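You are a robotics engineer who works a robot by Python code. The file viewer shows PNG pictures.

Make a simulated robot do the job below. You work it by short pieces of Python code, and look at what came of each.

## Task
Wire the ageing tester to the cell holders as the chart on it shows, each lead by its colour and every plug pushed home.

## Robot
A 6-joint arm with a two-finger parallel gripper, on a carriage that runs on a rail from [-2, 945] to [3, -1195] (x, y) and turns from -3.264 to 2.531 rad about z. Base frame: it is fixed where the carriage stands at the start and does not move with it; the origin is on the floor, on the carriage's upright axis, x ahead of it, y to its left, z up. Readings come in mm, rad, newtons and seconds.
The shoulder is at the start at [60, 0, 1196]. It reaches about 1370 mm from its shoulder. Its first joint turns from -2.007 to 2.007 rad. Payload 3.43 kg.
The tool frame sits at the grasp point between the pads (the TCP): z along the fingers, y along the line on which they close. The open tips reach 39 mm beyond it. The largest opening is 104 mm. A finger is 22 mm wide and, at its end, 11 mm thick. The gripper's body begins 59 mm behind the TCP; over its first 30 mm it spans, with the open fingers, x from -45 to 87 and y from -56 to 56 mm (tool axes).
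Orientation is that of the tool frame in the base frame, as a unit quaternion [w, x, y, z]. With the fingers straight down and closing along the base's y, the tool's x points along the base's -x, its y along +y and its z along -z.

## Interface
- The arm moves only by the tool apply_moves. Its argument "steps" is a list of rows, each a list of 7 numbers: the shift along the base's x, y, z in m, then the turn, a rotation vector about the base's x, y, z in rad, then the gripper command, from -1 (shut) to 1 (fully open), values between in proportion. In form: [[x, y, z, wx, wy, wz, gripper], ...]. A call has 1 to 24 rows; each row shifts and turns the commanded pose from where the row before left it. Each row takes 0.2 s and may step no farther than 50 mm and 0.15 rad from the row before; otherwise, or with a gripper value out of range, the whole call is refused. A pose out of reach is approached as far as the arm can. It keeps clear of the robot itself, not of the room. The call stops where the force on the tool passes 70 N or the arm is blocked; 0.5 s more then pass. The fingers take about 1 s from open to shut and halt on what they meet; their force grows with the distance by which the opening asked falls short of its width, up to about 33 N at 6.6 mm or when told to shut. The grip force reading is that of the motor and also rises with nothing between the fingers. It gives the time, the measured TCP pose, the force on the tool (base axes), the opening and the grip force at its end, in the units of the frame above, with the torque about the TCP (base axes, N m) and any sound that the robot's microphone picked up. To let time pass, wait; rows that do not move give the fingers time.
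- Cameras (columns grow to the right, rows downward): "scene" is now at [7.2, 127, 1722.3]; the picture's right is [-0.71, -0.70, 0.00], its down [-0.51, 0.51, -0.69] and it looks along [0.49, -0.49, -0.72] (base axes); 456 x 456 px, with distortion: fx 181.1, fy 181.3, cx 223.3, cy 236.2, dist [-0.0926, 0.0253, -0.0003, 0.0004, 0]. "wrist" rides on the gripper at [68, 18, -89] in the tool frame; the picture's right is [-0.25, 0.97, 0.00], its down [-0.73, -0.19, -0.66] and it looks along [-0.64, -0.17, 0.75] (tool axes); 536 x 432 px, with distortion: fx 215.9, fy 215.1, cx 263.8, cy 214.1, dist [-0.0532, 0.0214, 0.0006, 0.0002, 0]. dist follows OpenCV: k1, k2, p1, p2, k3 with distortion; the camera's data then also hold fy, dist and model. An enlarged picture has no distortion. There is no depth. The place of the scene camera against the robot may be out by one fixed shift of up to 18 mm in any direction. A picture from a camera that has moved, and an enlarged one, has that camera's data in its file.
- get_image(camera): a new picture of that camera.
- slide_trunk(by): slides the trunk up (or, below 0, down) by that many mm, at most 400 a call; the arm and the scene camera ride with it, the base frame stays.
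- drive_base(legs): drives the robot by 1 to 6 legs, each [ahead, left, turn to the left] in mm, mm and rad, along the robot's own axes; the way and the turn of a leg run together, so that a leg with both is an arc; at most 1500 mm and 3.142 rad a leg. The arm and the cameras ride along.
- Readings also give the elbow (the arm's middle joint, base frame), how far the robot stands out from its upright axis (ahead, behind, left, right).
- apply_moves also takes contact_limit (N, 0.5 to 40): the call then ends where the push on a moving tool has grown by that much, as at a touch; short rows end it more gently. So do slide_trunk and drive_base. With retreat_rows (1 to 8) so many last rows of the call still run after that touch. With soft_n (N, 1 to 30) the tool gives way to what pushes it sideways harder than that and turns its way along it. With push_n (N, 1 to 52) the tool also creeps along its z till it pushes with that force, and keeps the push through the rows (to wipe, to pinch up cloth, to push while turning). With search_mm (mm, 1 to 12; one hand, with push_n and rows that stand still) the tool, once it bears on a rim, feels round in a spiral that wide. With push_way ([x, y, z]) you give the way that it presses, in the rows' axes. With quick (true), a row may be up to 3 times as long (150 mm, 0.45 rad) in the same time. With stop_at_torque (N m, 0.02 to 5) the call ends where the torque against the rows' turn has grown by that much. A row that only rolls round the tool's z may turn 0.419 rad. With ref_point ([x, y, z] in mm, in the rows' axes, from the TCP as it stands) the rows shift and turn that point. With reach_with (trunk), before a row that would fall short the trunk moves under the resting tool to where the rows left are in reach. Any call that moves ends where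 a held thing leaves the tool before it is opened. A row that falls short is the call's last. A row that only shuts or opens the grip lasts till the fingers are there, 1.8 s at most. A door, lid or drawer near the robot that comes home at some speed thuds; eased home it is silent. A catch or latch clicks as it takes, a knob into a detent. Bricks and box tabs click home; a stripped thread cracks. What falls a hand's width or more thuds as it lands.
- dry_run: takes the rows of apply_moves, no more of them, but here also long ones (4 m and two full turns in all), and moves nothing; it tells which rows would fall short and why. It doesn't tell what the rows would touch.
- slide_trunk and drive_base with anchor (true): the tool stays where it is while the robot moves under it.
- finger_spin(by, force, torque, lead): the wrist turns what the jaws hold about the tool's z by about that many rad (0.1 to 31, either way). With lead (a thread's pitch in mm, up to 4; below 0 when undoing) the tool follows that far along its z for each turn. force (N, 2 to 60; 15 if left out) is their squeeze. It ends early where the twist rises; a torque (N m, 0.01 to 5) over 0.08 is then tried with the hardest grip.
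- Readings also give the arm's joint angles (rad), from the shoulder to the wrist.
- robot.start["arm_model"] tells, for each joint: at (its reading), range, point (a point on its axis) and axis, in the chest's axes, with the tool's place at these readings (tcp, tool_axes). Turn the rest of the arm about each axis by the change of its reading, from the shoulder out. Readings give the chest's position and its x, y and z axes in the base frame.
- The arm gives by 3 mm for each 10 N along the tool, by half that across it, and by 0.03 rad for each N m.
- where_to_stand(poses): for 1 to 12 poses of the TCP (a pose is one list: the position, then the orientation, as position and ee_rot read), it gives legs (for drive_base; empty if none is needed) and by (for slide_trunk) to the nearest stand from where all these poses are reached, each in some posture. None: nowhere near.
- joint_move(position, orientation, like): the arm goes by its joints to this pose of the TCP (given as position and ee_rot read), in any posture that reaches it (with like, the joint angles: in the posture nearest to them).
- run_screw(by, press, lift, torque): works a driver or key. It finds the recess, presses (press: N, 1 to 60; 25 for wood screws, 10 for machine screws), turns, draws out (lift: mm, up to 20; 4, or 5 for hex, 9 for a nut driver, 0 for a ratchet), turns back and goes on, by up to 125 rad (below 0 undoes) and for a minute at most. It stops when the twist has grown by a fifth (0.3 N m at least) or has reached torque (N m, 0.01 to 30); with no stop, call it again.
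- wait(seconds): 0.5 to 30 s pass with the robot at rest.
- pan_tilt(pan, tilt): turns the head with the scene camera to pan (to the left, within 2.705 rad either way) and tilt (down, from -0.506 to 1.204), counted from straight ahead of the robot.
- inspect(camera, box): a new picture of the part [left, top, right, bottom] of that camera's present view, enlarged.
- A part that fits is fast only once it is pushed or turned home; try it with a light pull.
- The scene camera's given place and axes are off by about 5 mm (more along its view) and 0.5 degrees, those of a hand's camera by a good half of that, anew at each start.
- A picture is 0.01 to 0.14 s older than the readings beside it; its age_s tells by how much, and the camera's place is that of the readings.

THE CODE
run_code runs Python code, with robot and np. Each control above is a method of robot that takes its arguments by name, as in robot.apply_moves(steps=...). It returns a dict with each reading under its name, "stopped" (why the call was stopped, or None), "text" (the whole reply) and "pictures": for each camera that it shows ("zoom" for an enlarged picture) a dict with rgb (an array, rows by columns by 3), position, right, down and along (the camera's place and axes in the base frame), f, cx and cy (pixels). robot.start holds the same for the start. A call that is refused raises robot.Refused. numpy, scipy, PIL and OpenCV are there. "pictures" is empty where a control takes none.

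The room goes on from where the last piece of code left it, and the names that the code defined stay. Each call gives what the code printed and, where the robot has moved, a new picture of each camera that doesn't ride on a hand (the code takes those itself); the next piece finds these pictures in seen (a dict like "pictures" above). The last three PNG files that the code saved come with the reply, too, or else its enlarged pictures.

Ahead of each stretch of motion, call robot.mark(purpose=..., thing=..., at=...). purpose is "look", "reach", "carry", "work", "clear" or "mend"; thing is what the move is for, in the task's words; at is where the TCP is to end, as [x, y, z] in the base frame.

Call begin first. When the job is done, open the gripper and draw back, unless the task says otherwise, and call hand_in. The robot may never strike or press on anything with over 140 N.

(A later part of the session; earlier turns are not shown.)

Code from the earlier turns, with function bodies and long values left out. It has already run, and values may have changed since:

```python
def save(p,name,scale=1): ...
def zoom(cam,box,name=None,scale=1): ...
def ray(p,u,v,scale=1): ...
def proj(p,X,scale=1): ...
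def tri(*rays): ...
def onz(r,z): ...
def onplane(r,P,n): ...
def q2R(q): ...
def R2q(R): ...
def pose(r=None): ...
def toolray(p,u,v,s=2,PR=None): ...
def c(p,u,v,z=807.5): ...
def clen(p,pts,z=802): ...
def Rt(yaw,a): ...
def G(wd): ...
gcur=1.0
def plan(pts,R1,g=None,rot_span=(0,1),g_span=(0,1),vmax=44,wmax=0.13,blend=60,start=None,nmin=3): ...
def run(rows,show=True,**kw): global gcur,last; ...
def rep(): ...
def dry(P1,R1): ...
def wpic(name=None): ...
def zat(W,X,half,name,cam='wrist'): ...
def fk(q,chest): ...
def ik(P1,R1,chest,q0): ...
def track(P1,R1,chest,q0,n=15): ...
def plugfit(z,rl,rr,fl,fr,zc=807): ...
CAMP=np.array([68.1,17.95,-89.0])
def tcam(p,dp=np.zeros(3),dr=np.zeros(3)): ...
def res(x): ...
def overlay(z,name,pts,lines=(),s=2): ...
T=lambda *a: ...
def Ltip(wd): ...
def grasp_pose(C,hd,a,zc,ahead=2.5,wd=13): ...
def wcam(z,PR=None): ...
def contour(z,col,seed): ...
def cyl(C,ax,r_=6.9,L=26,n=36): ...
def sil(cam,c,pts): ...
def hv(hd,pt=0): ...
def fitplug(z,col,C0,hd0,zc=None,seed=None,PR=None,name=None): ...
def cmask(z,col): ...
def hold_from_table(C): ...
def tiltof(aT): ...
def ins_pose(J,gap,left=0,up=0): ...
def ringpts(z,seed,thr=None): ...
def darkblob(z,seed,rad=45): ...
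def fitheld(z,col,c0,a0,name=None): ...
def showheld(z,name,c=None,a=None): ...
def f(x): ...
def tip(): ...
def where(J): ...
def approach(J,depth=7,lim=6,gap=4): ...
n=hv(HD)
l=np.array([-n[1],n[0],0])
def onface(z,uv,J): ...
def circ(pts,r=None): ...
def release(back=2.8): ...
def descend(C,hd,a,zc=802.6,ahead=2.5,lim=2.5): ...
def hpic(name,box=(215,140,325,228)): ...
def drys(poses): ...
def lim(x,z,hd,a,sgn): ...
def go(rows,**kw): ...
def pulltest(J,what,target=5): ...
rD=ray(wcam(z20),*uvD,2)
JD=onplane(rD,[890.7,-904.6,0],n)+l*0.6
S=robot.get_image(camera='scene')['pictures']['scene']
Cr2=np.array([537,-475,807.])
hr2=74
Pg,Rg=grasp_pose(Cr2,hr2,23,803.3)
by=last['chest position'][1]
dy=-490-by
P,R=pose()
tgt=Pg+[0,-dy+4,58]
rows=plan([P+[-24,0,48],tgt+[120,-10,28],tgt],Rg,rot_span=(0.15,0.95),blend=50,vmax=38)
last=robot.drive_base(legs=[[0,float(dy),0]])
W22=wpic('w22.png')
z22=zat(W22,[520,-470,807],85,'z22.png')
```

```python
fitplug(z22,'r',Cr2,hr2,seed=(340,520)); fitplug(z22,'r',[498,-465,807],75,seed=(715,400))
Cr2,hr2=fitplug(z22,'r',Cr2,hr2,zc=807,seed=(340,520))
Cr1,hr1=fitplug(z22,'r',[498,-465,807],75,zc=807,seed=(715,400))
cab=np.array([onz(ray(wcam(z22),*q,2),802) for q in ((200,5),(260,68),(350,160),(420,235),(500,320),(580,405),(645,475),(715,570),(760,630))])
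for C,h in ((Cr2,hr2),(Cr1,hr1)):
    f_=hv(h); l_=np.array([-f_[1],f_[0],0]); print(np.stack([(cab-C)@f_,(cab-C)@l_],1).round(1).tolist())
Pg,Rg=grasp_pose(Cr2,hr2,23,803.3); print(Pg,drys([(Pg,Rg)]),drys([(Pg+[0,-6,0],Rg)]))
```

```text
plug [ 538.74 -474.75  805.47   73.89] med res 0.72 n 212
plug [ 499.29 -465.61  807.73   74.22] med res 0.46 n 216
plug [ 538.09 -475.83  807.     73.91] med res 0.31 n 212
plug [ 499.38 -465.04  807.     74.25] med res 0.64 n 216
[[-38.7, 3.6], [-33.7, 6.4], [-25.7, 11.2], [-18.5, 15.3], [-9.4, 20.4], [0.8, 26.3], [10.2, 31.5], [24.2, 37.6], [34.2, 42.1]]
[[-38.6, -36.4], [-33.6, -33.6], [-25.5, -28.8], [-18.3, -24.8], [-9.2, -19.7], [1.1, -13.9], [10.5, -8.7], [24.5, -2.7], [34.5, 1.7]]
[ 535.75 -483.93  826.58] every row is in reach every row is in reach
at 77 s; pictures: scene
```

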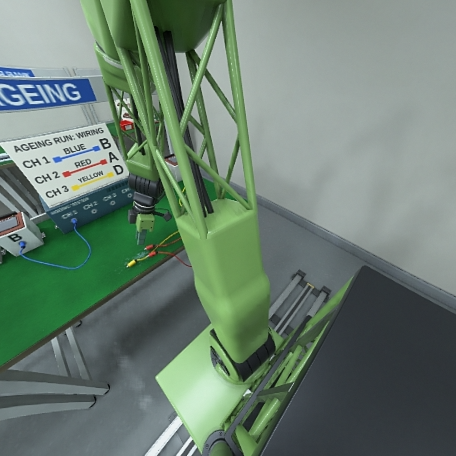

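```python
lr=np.array([-np.sin(np.radians(hr2)),np.cos(np.radians(hr2)),0])
Pg,Rg=grasp_pose(Cr2-lr*1.0,hr2,23,803.0)
robot.mark(purpose='reach',thing='red lead, first plug',at=list(map(float,Pg)))
rows=plan([Pg+[0,0,19]],Rg,g=G(19.3),vmax=22,g_span=(0,0.01))
go(rows+[[0,0,0,0,0,0,G(19.3)]])
z23=hpic('z23.png',(215,115,325,203))
C23,h23=fitplug(z23,'r',Cr2,hr2); fitplug(z23,'r',Cr2,hr2,zc=807); P,R=pose(); print(R.T@(C23-P))
```

```text
t 78.0 P [ 537.2 -486.9  847.4] yaw 74.15 tilt 22.82 roll -0.04 F [-0.7, -0.2, 0.0] T [0.0, -0.01, 0.02] open 19.6 gf 0.2 stop None
plug [ 540.   -476.31  807.89   74.02] med res 1.32 n 282
plug [ 540.46 -475.26  807.     74.02] med res 1.85 n 282
[ 5.23  0.23 40.67]
at 78 s; pictures: scene, z23.png
```

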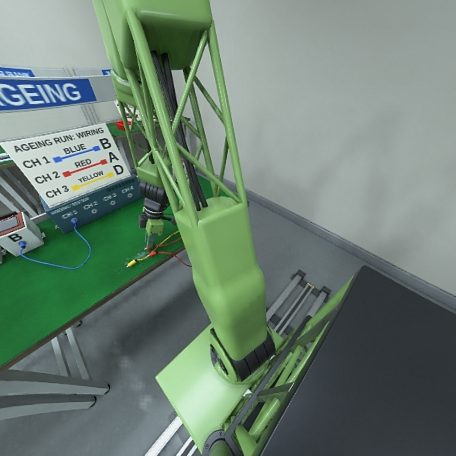

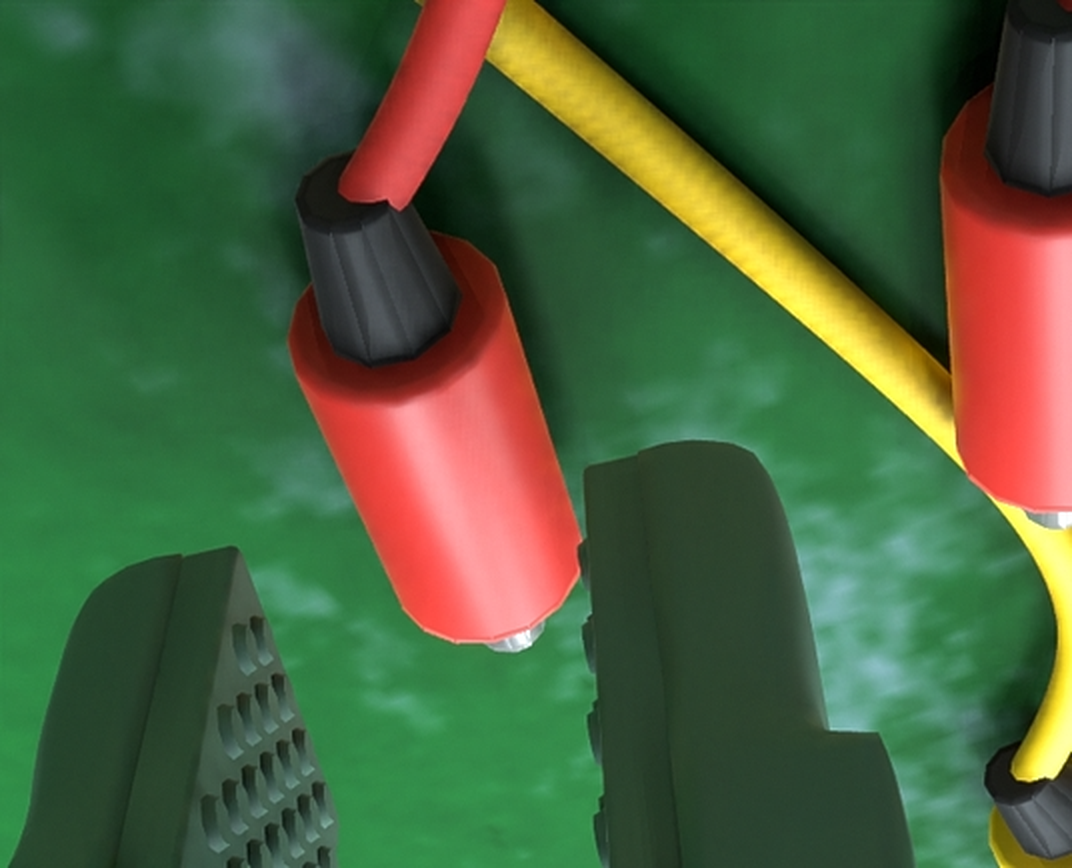

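```python
descend(C23-lr*0.7,h23,23,zc=C23[2]-4.3,ahead=2.6)
z24=hpic('z24.png'); C24,h24=fitplug(z24,'r',C23,h23); P,R=pose(); print('in tool',R.T@(C24-P))
```

```text
aim [ 538.37 -484.51  826.86]
t 79.9 P [ 539.8 -481.5  826.5] yaw 73.70 tilt 22.97 roll 0.24 F [-0.5, 0.1, 1.0] T [-0.01, -0.02, -0.02] open 19.6 gf 0.1 stop None
plug [ 541.02 -474.58  806.38   73.66] med res 1.48 n 266
in tool [ 1.42  0.69 21.26]
at 80 s; pictures: scene, z24.png
```

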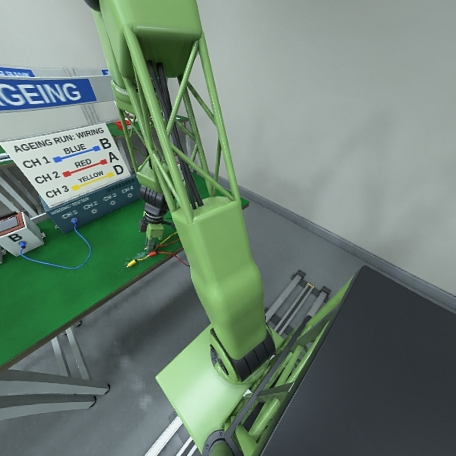

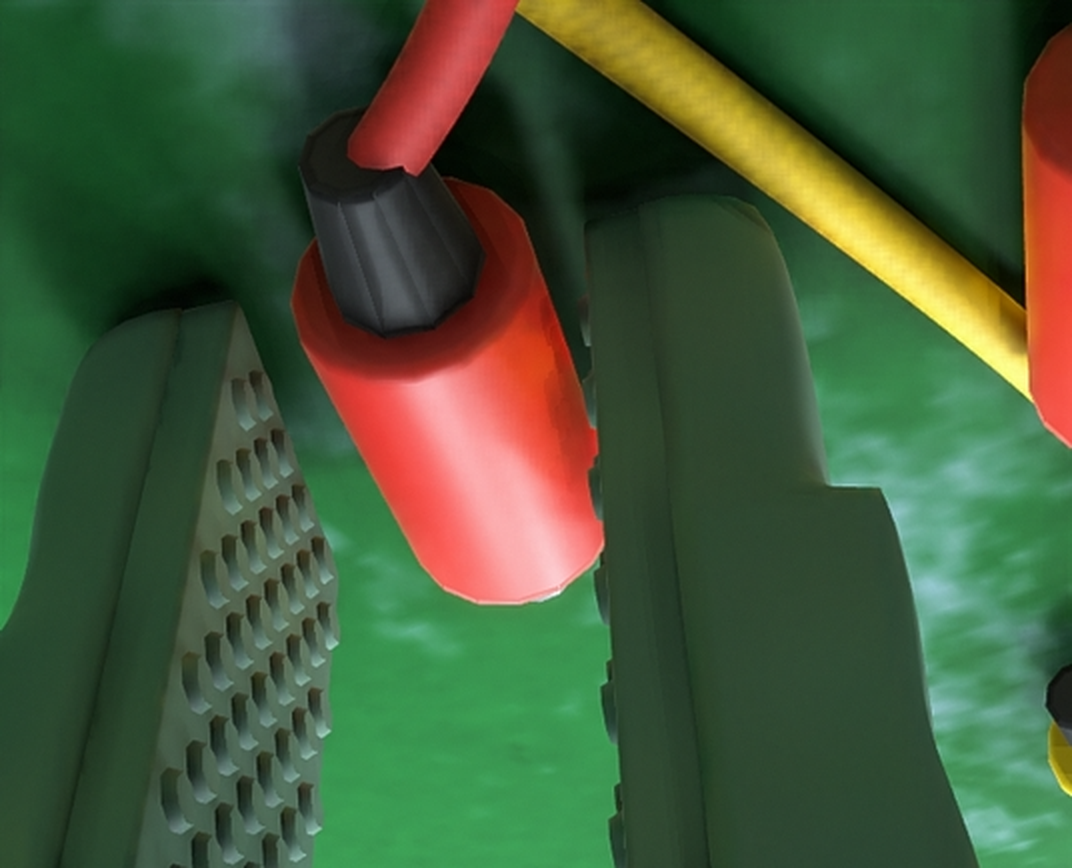

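```python
fw=hv(h24); sh=-2.0*fw+[0,0,-0.2]
run([[*map(float,sh/1000),0,0,0,gcur],[0,0,0,0,0,0,gcur],[0,0,0,0,0,0,-1]])
_,aT=hold_from_table(C24); P,R=pose()
cT=np.array([1.42,0,21.26])-R.T@sh; cT[1]=0; print(cT,tiltof(aT))
h24z=hpic(None); showheld(h24z,'h24o.png')
```

```text
t 81.2 P [ 538.6 -484.   826. ] yaw 73.70 tilt 23.13 roll 0.27 F [0.2, -0.5, -0.8] T [-0.01, -0.03, 0.01] open 14.3 gf 32.4 stop None
    ['mean force: [0.57, 0.43, 1.0]']
[-0.5   0.   21.86] 23.127827509698246
at 81 s; pictures: scene, h24o.png
```

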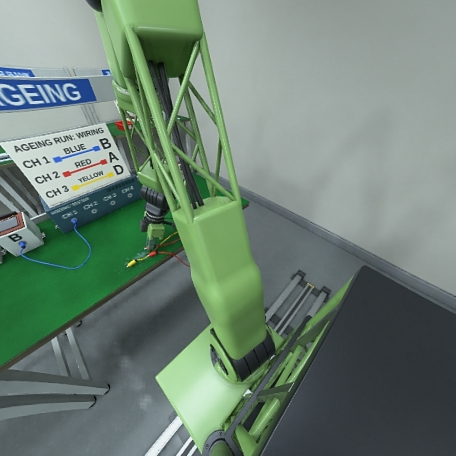

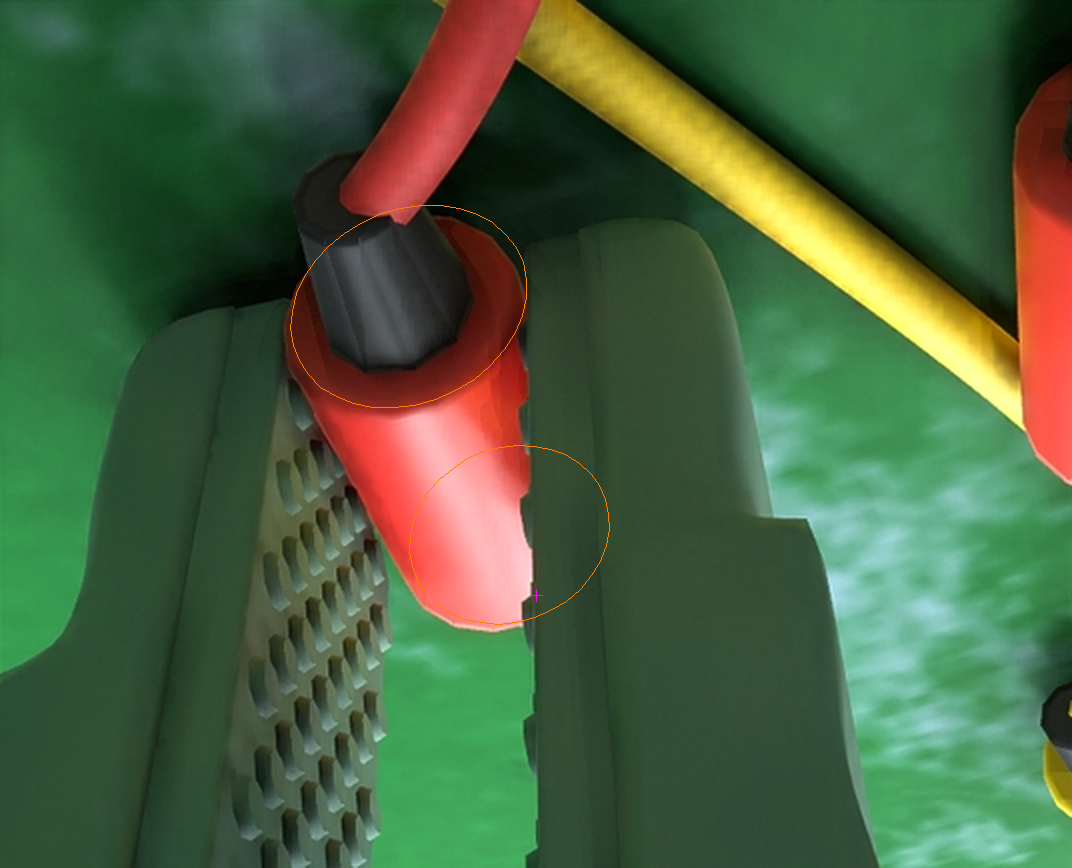

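```python
cT=np.array([-1.0,0,21.7])
J2=np.array([890,-389,844.5])
P,R=pose(); P1,R1=ins_pose(J2,32,left=15)
robot.mark(purpose='carry',thing='red lead, first plug to CH 2',at=list(map(float,ins_pose(J2,-9)[0])))
rows=plan([P+[8,12,85],P1+[-110,-12,40],P1],R1,rot_span=(0.12,0.85),blend=70,vmax=30)
print(len(rows)); go(rows+[[0,0,0,0,0,0,-1]])
W25=wpic('w25.png'); z25=hpic('z25.png',(205,160,335,265))
```

```text
16
t 85.0 P [ 826.1 -373.4  864.5] yaw -0.41 tilt 23.18 roll -0.27 F [-0.4, 0.6, -0.7] T [0.01, 0.0, 0.02] open 14.3 gf 32.9 stop None
at 86 s; pictures: scene, w25.png, z25.png
```

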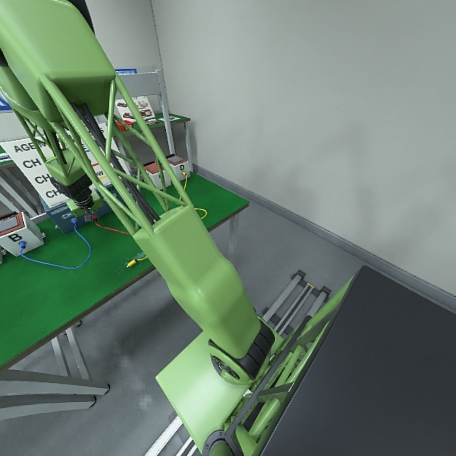

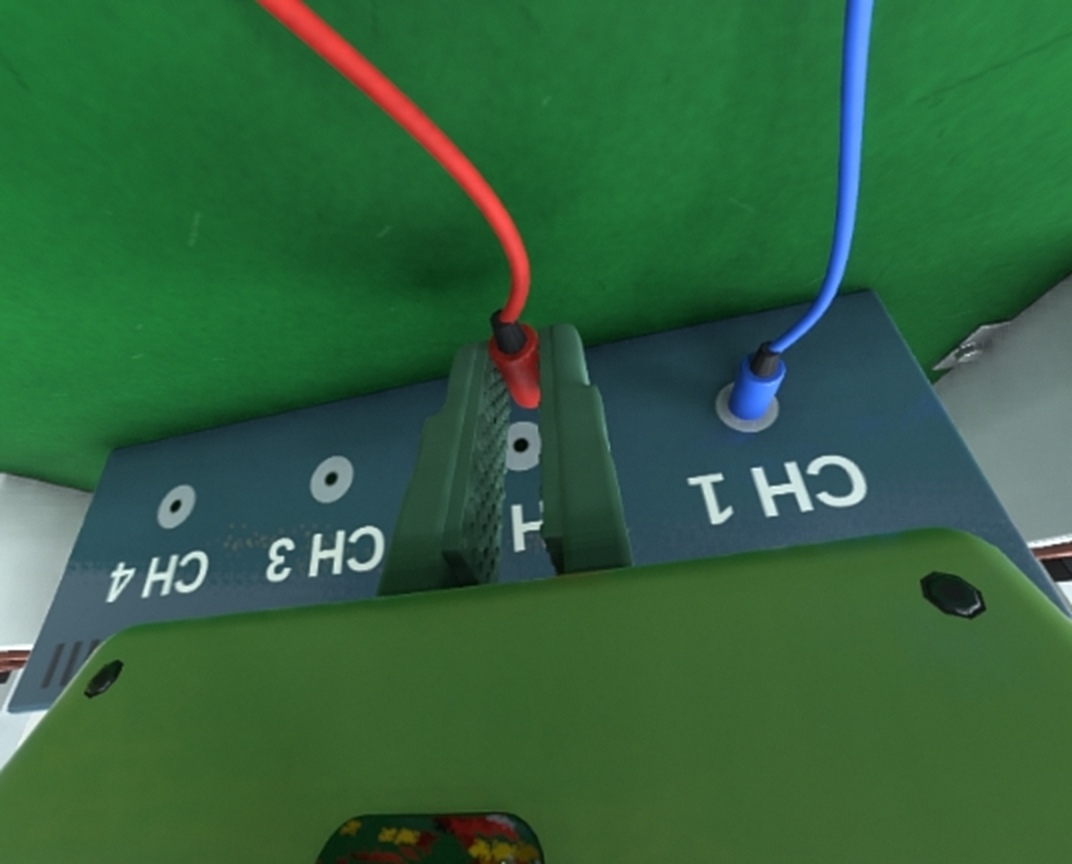

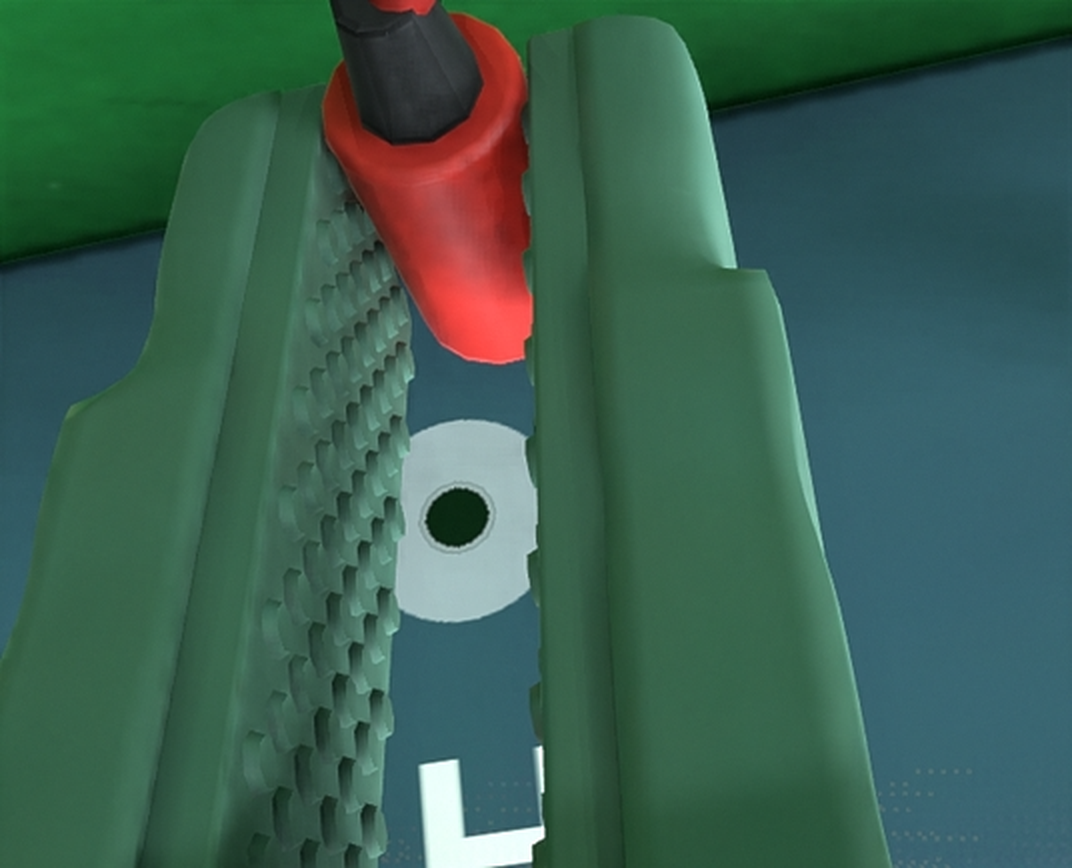

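```python
j25=zoom('wrist',[60,200,200,300],None); j25['PR']=pose()
def jray(z,W,uv2x):
    seed=proj(z,ray(W,*uv2x,2)[0]+150*ray(W,*uv2x,2)[1],2)[0]
    return ray(wcam(z),*darkblob(z,seed,40),2)
r2_=ray(wcam(z25),*darkblob(z25,(457,517),55),2); r3_=jray(j25,W25,(331,479)); r4_=jray(j25,W25,(175,506))
for x in (887,890,893):
    J=np.array([x,-389,844.]); b=onplane(r2_,J,n); a=onplane(r3_,J,n); c_=onplane(r4_,J,n)
    print(x,b,a,c_,'sp',np.linalg.norm(a-b).round(1),np.linalg.norm(c_-a).round(1),'ring',circ([onface(z25,q,b) for q in ((410,436),(440,423),(470,419),(525,435),(400,608),(425,619),(455,622),(528,590))]),'over foot',(b[2]-onplane(ray(wcam(z25),900,72,2),J,n)[2]).round(1),(b[2]-onplane(ray(wcam(z25),100,245,2),J,n)[2]).round(1))
print('pic pose',z25['position']-pose()[1]@CAMP,pose()[0])
```

```text
887 [ 887.   -388.63  846.1 ] [ 886.24 -476.59  845.25] [ 885.47 -564.25  844.39] sp 88.0 87.7 ring [ 0.14  0.1  10.92] over foot 41.3 41.8
890 [ 890.   -389.29  844.72] [ 889.22 -478.92  843.86] [ 888.44 -568.26  842.98] sp 89.6 89.3 ring [ 0.14  0.1  11.13] over foot 42.1 42.6
893 [ 892.99 -389.95  843.35] [ 892.19 -481.26  842.47] [ 891.4  -572.26  841.57] sp 91.3 91.0 ring [ 0.14  0.1  11.33] over foot 42.9 43.4
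pic pose [ 826.51 -372.6   864.38] [ 826.1 -373.4  864.5]
at 86 s; pictures: 332_zoom.png
```

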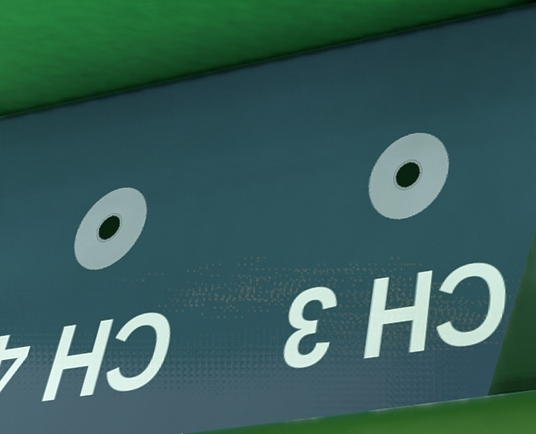

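```python
J2=onplane(r2_,[890.4,-389.3,0],n)+l*0.6; print(J2)
robot.mark(purpose='work',thing='red plug into CH 2',at=list(map(float,ins_pose(J2,-9)[0])))
approach(J2,depth=12.3,lim=16)
z26=hpic('z26.png',(205,145,335,250))
```

```text
[ 890.4  -388.78  844.54]
t 90.3 P [ 870.1 -387.7  864.3] yaw -0.52 tilt 22.96 roll -0.25 F [-9.2, 1.2, -0.1] T [0.01, 0.14, 0.05] open 13.5 gf 33.4 stop None
    ['heard: snap']
pin depth 11.1 left 0.8 up 0.1
at 90 s; pictures: scene, z26.png
```

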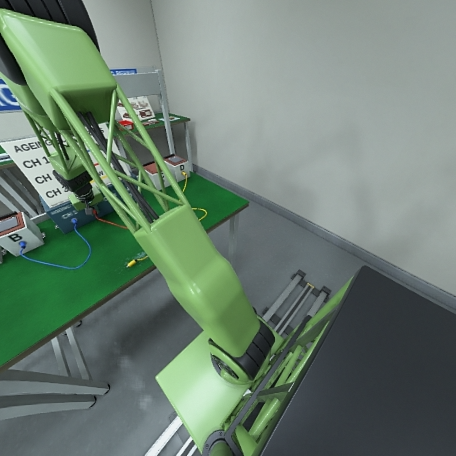

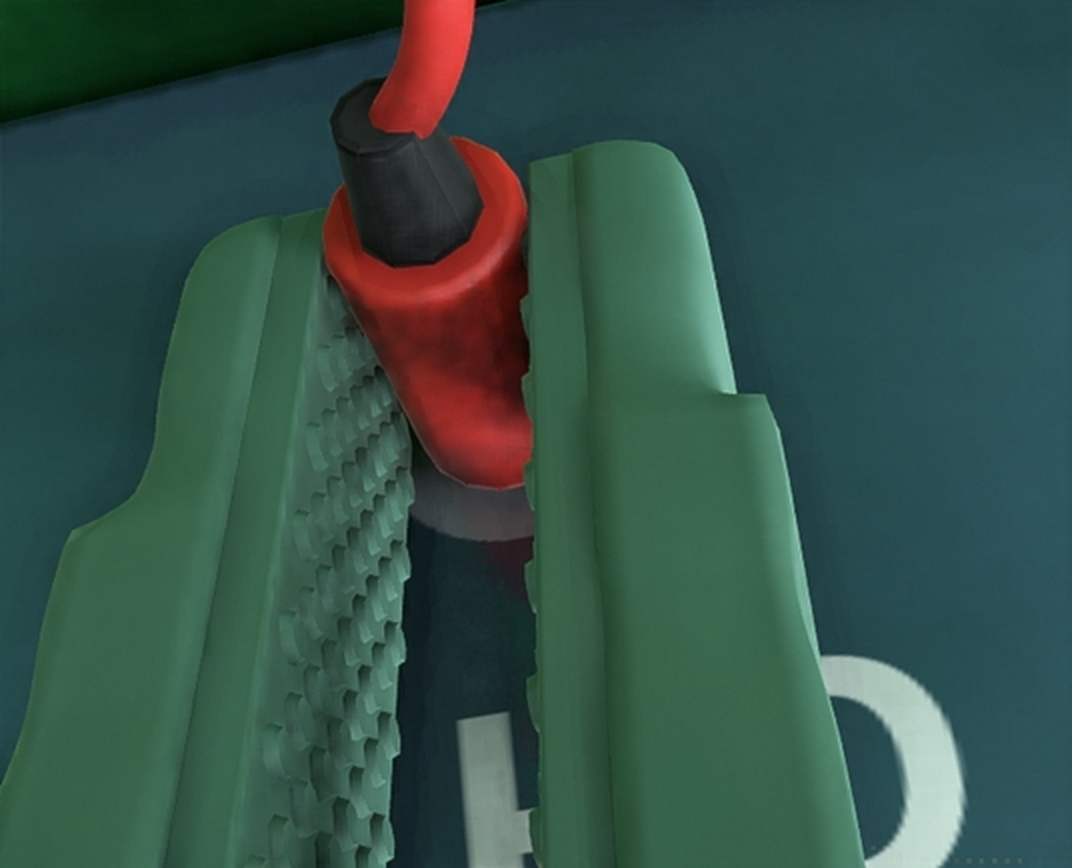

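```python
d0=where(J2); d1=pulltest(J2,'red plug in CH 2')
assert last['contact_force'][0]>2.5 and d1>d0-1.2
release(2.0)
Pg,Rg=grasp_pose(Cr1,hr1,14,804.0,ahead=1.6)
P,R=pose()
robot.mark(purpose='reach',thing='red lead, second plug',at=list(map(float,Pg)))
tgt=Pg+[0,0,60]
rows=plan([P+[-24,0,48],tgt+[130,25,30],tgt],Rg,rot_span=(0.15,0.92),blend=50,vmax=38)
go(rows+[[0,0,0,0,0,0,gcur]])
W27=wpic('w27.png'); z27=zat(W27,[500,-460,807],75,'z27.png')
```

```text
pin depth 11.1 left 0.8 up 0.1
t 91.4 P [ 869.5 -387.6  863.9] yaw -0.29 tilt 23.77 roll -0.29 F [8.1, -0.2, 2.9] T [0.0, -0.23, 0.02] open 13.5 gf 32.3 stop None
    ['mean force: [8.22, -0.14, 2.39]']
pin depth 10.7 left 1.0 up 0.1
t 92.1 P [ 867.9 -387.8  862.5] yaw -0.29 tilt 22.96 roll -0.29 F [-0.8, 0.0, -0.4] T [0.02, 0.03, 0.03] open 22.4 gf 0.0 stop None
t 95.5 P [ 500.4 -471.2  888.3] yaw 74.21 tilt 14.17 roll 0.08 F [-0.1, 0.2, -0.1] T [-0.05, -0.01, -0.02] open 22.4 gf 0.0 stop None
at 96 s; pictures: scene, w27.png, z27.png
```

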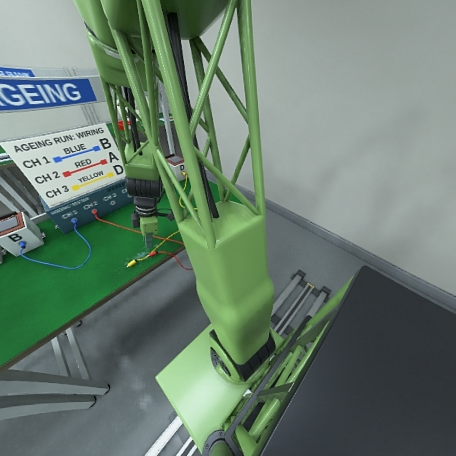

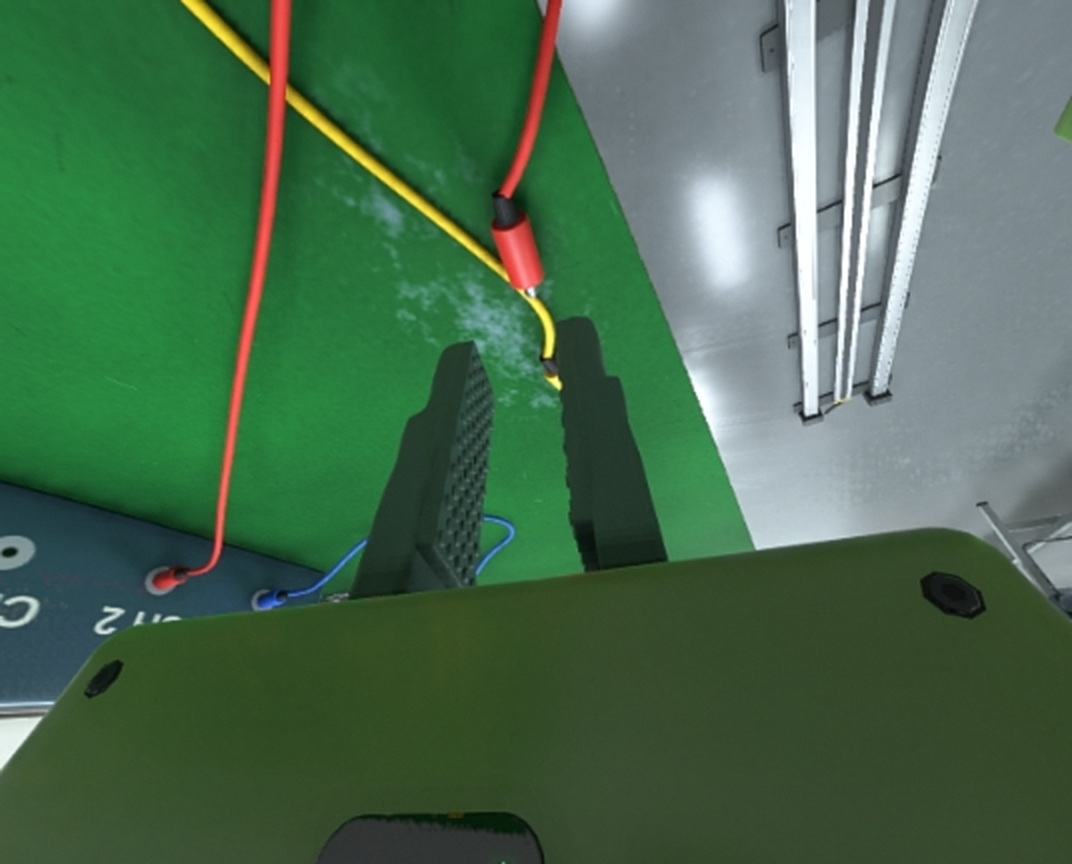

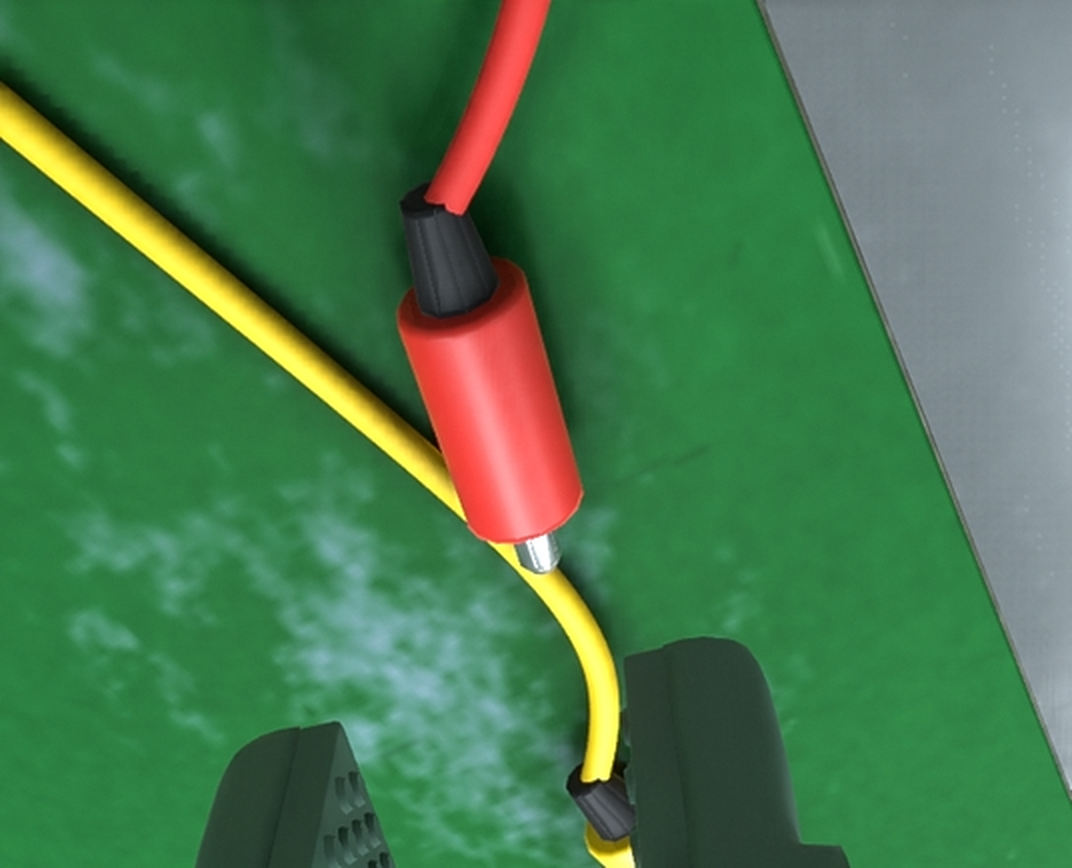

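```python
fitplug(z27,'r',Cr1,hr1,seed=(490,430)); Cr1,hr1=fitplug(z27,'r',Cr1,hr1,zc=807,seed=(490,430))
lr=np.array([-np.sin(np.radians(hr1)),np.cos(np.radians(hr1)),0])
Pg,Rg=grasp_pose(Cr1+lr*0.8,hr1,14,805.5,ahead=1.6); print(Pg)
robot.mark(purpose='reach',thing='red lead, second plug',at=list(map(float,Pg)))
go(plan([Pg+[0,0,17]],Rg,g=G(19.0),vmax=22,g_span=(0,0.01))+[[0,0,0,0,0,0,G(19.0)]])
z28=hpic('z28.png',(215,125,325,213))
C28,h28=fitplug(z28,'r',Cr1,hr1); fitplug(z28,'r',Cr1,hr1,zc=807); P,R=pose(); print(R.T@(C28-P))
cab=np.array([onz(ray(wcam(z27),*q,2),802) for q in ((10,105),(150,215),(250,305),(340,385),(430,470),(520,562))]); f_=hv(hr1); print(np.stack([(cab-Cr1)@f_,(cab-Cr1)@lr],1).round(1).tolist())
```

```text
plug [ 500.72 -466.14  807.93   74.64] med res 0.6 n 197
plug [ 501.01 -465.49  807.     74.66] med res 0.86 n 197
[ 498.73 -470.79  828.17]
t 96.9 P [ 497.7 -471.6  847. ] yaw 74.51 tilt 14.20 roll -0.12 F [-0.2, 0.5, 0.8] T [-0.05, 0.0, 0.01] open 18.3 gf 0.0 stop None
plug [ 500.76 -465.87  809.05   74.47] med res 1.02 n 257
plug [ 501.64 -463.96  807.     74.59] med res 2.03 n 257
[ 3.16 -1.34 38.35]
[[-39.9, -35.7], [-27.0, -27.8], [-15.6, -22.0], [-4.4, -16.1], [8.7, -9.9], [24.4, -3.1]]
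at 97 s; pictures: scene, z28.png
```

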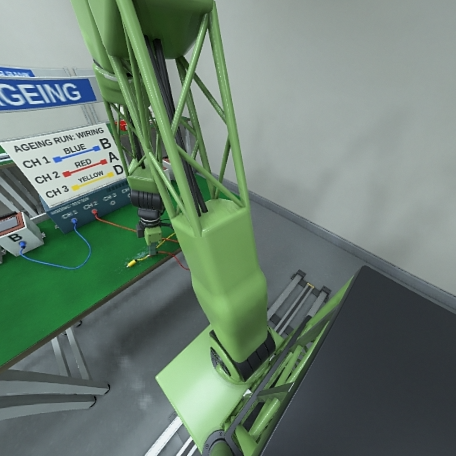

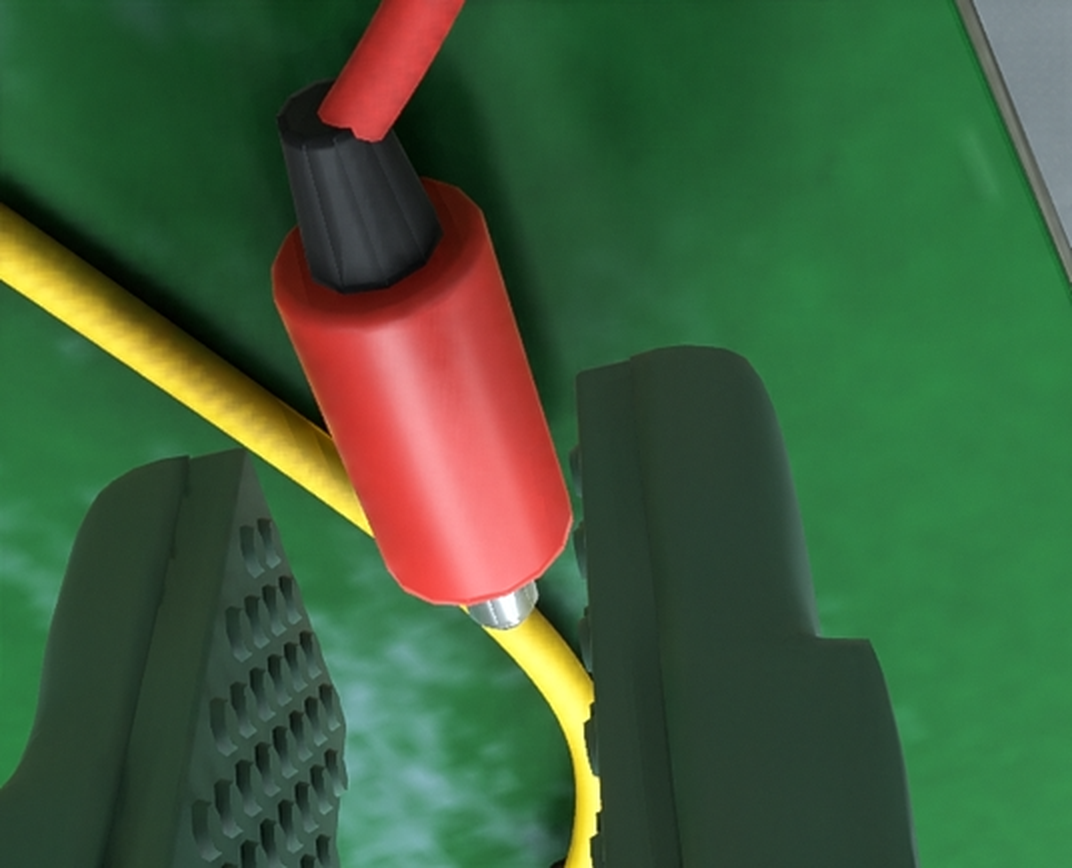

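```python
ar=np.radians(14); zc=C28[2]+21.0-(11*np.sin(ar)+Ltip(13)*np.cos(ar))
descend(C28+lr*1.0,h28,14,zc=zc,ahead=0.8,lim=2.0)
z29=hpic('z29.png'); C29,h29=fitplug(z29,'r',C28,h28); P,R=pose(); t_=R.T@(C29-P); print('in tool',t_,'fwd',(C29-P)@hv(h29),'up',(C29-P)[2])
```

```text
aim [ 498.05 -471.88  830.05]
t 99.1 P [ 497.9 -471.7  828.5] yaw 74.63 tilt 13.82 roll 0.15 F [0.5, 0.1, 0.2] T [0.01, 0.03, 0.03] open 18.3 gf 0.1 stop stopped in row 7: the force on the tool changed by as much as was asked; the commanded pose now lies on the row's line, as far along as the tool got
    ["stopped in row 7: the force on the tool changed by as much as was asked; the commanded pose now lies on the row's line, as far along as the tool got"]
plug [ 501.41 -466.13  806.42   74.49] med res 1.54 n 271
in tool [-0.85 -1.96 22.94] fwd 6.307721063329671 up -22.08010568124803
at 99 s; pictures: scene, z29.png
```

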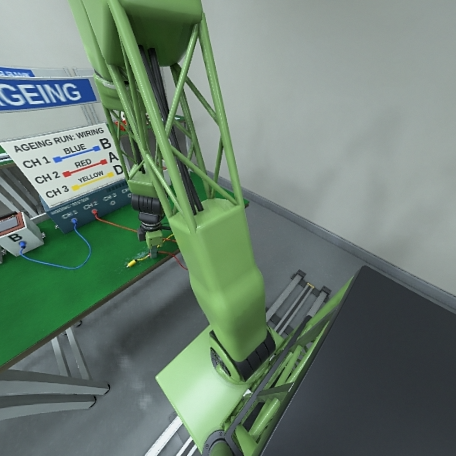

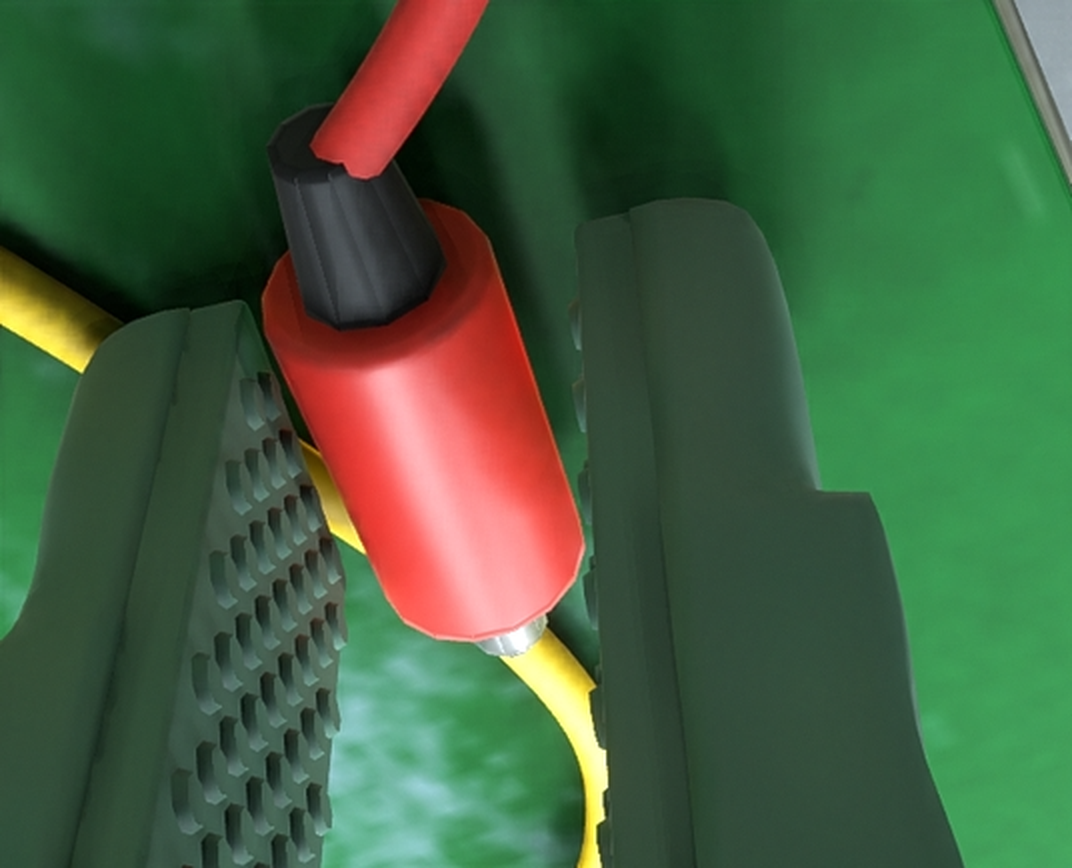

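```python
sh=np.array([0,0,-0.8])
run([[*map(float,sh/1000),0,0,0,G(15)],[0,0,0,0,0,0,G(15)],[0,0,0,0,0,0,-1]])
_,aT=hold_from_table(C29); P,R=pose()
cT=t_-R.T@sh; cT[1]=0; print(cT,tiltof(aT))
h29z=hpic(None); showheld(h29z,'h29o.png')
```

```text
t 100.1 P [ 498.4 -471.   828.2] yaw 74.63 tilt 13.82 roll 0.15 F [0.3, -0.6, -0.1] T [-0.02, 0.0, 0.01] open 14.0 gf 33.1 stop None
    ['mean force: [-0.22, 0.11, 0.19]']
[-1.04  0.   22.17] 13.824967342233728
at 100 s; pictures: scene, h29o.png
```

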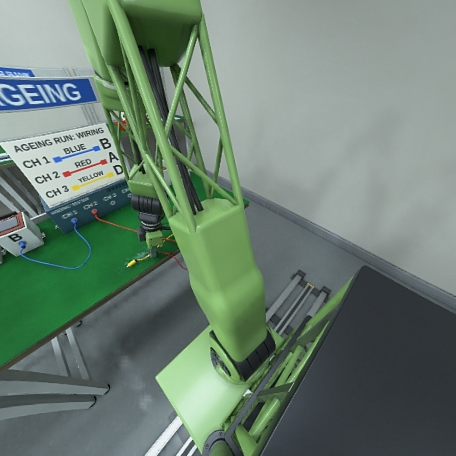

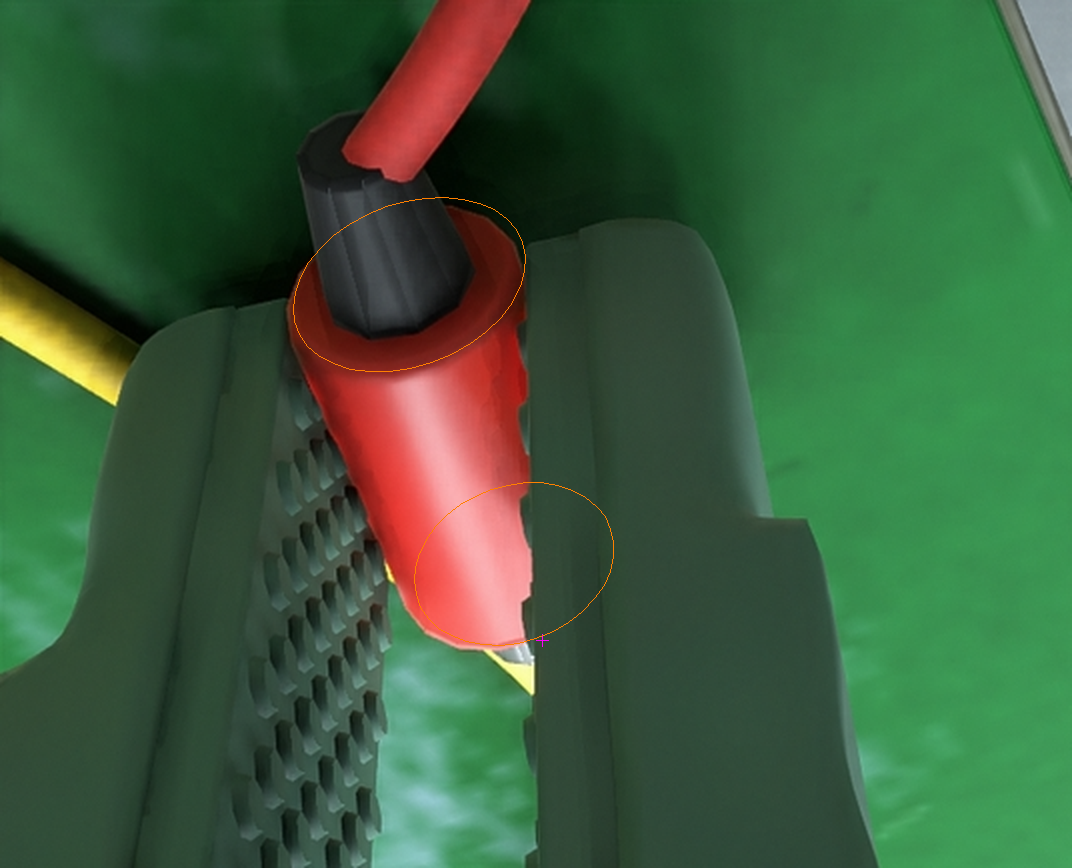

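```python
cT=np.array([-1.3,0,22.0])
JA=np.array([893,37,845.])
robot.mark(purpose='carry',thing='red lead, second plug to holder A',at=list(map(float,ins_pose(JA,-9)[0])))
P,R=pose()
go(plan([P+[0,0,45]],R,vmax=16))
W30=wpic('w30.png'); h30=hpic(None); showheld(h30,'h30o.png')
```

```text
t 101.4 P [ 496.5 -470.3  872.6] yaw 74.63 tilt 13.82 roll 0.15 F [-0.7, 0.1, -0.2] T [0.0, 0.05, 0.02] open 14.0 gf 32.6 stop None
at 102 s; pictures: scene, w30.png, h30o.png
```

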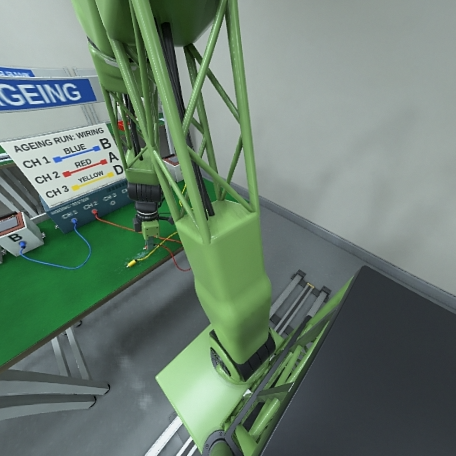

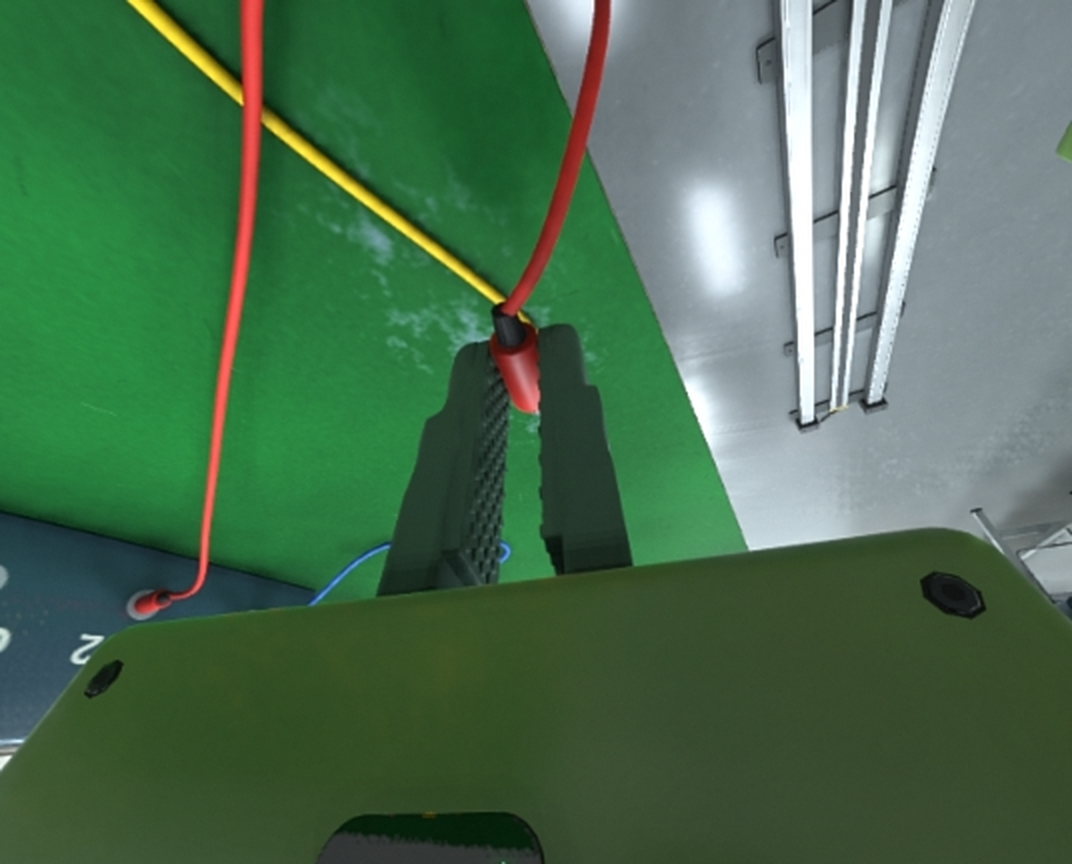

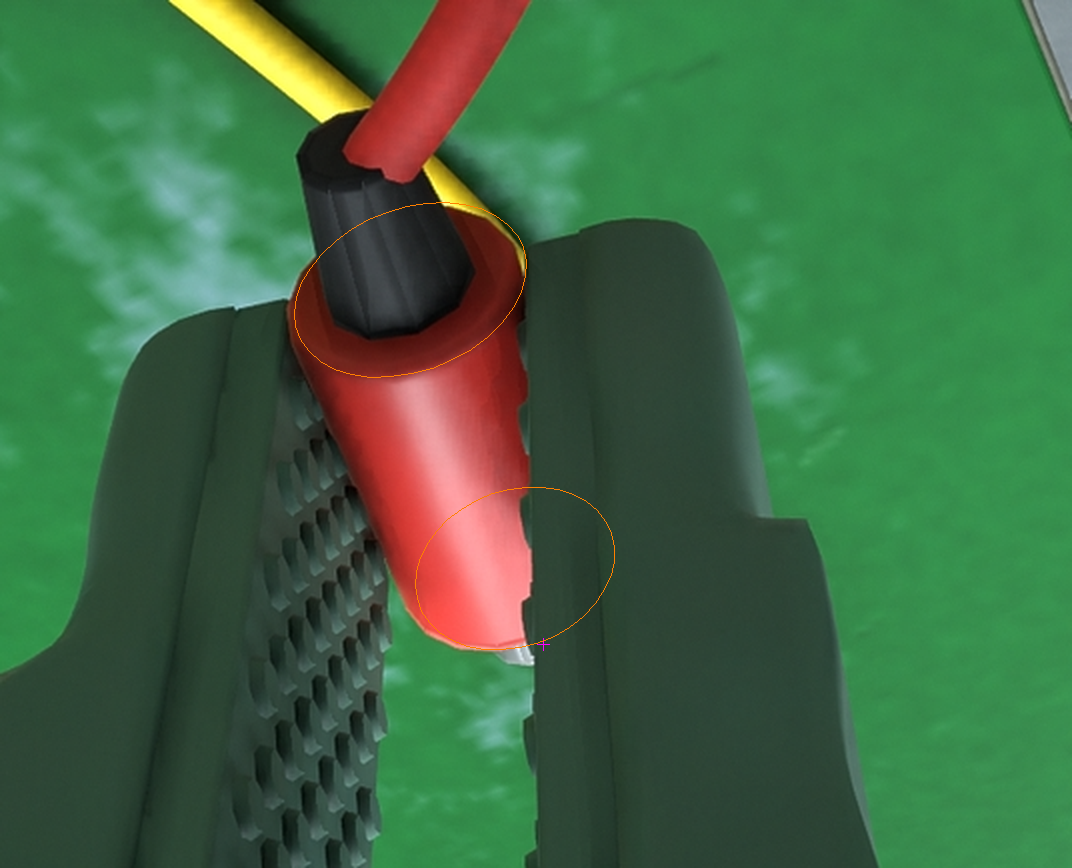

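```python
P,R=pose(); P1,R1=ins_pose(JA,32,left=15)
hi=np.array([745,-450,1085.])
rows=plan([P+[35,0,170],hi],R1,rot_span=(0.1,1),blend=110,vmax=28)
print(len(rows)); go(rows)
S=robot.get_image(camera='scene')['pictures']['scene']
s31=zat(S,[660,-400,860],75,'s31.png','scene')
W31=wpic('w31.png')
```

```text
16
t 105.3 P [ 747.  -451.5 1084.3] yaw -0.21 tilt 13.89 roll 0.14 F [-1.2, 0.6, 0.2] T [0.04, -0.01, -0.02] open 14.0 gf 33.3 stop None
at 105 s; pictures: scene, s31.png, w31.png
```

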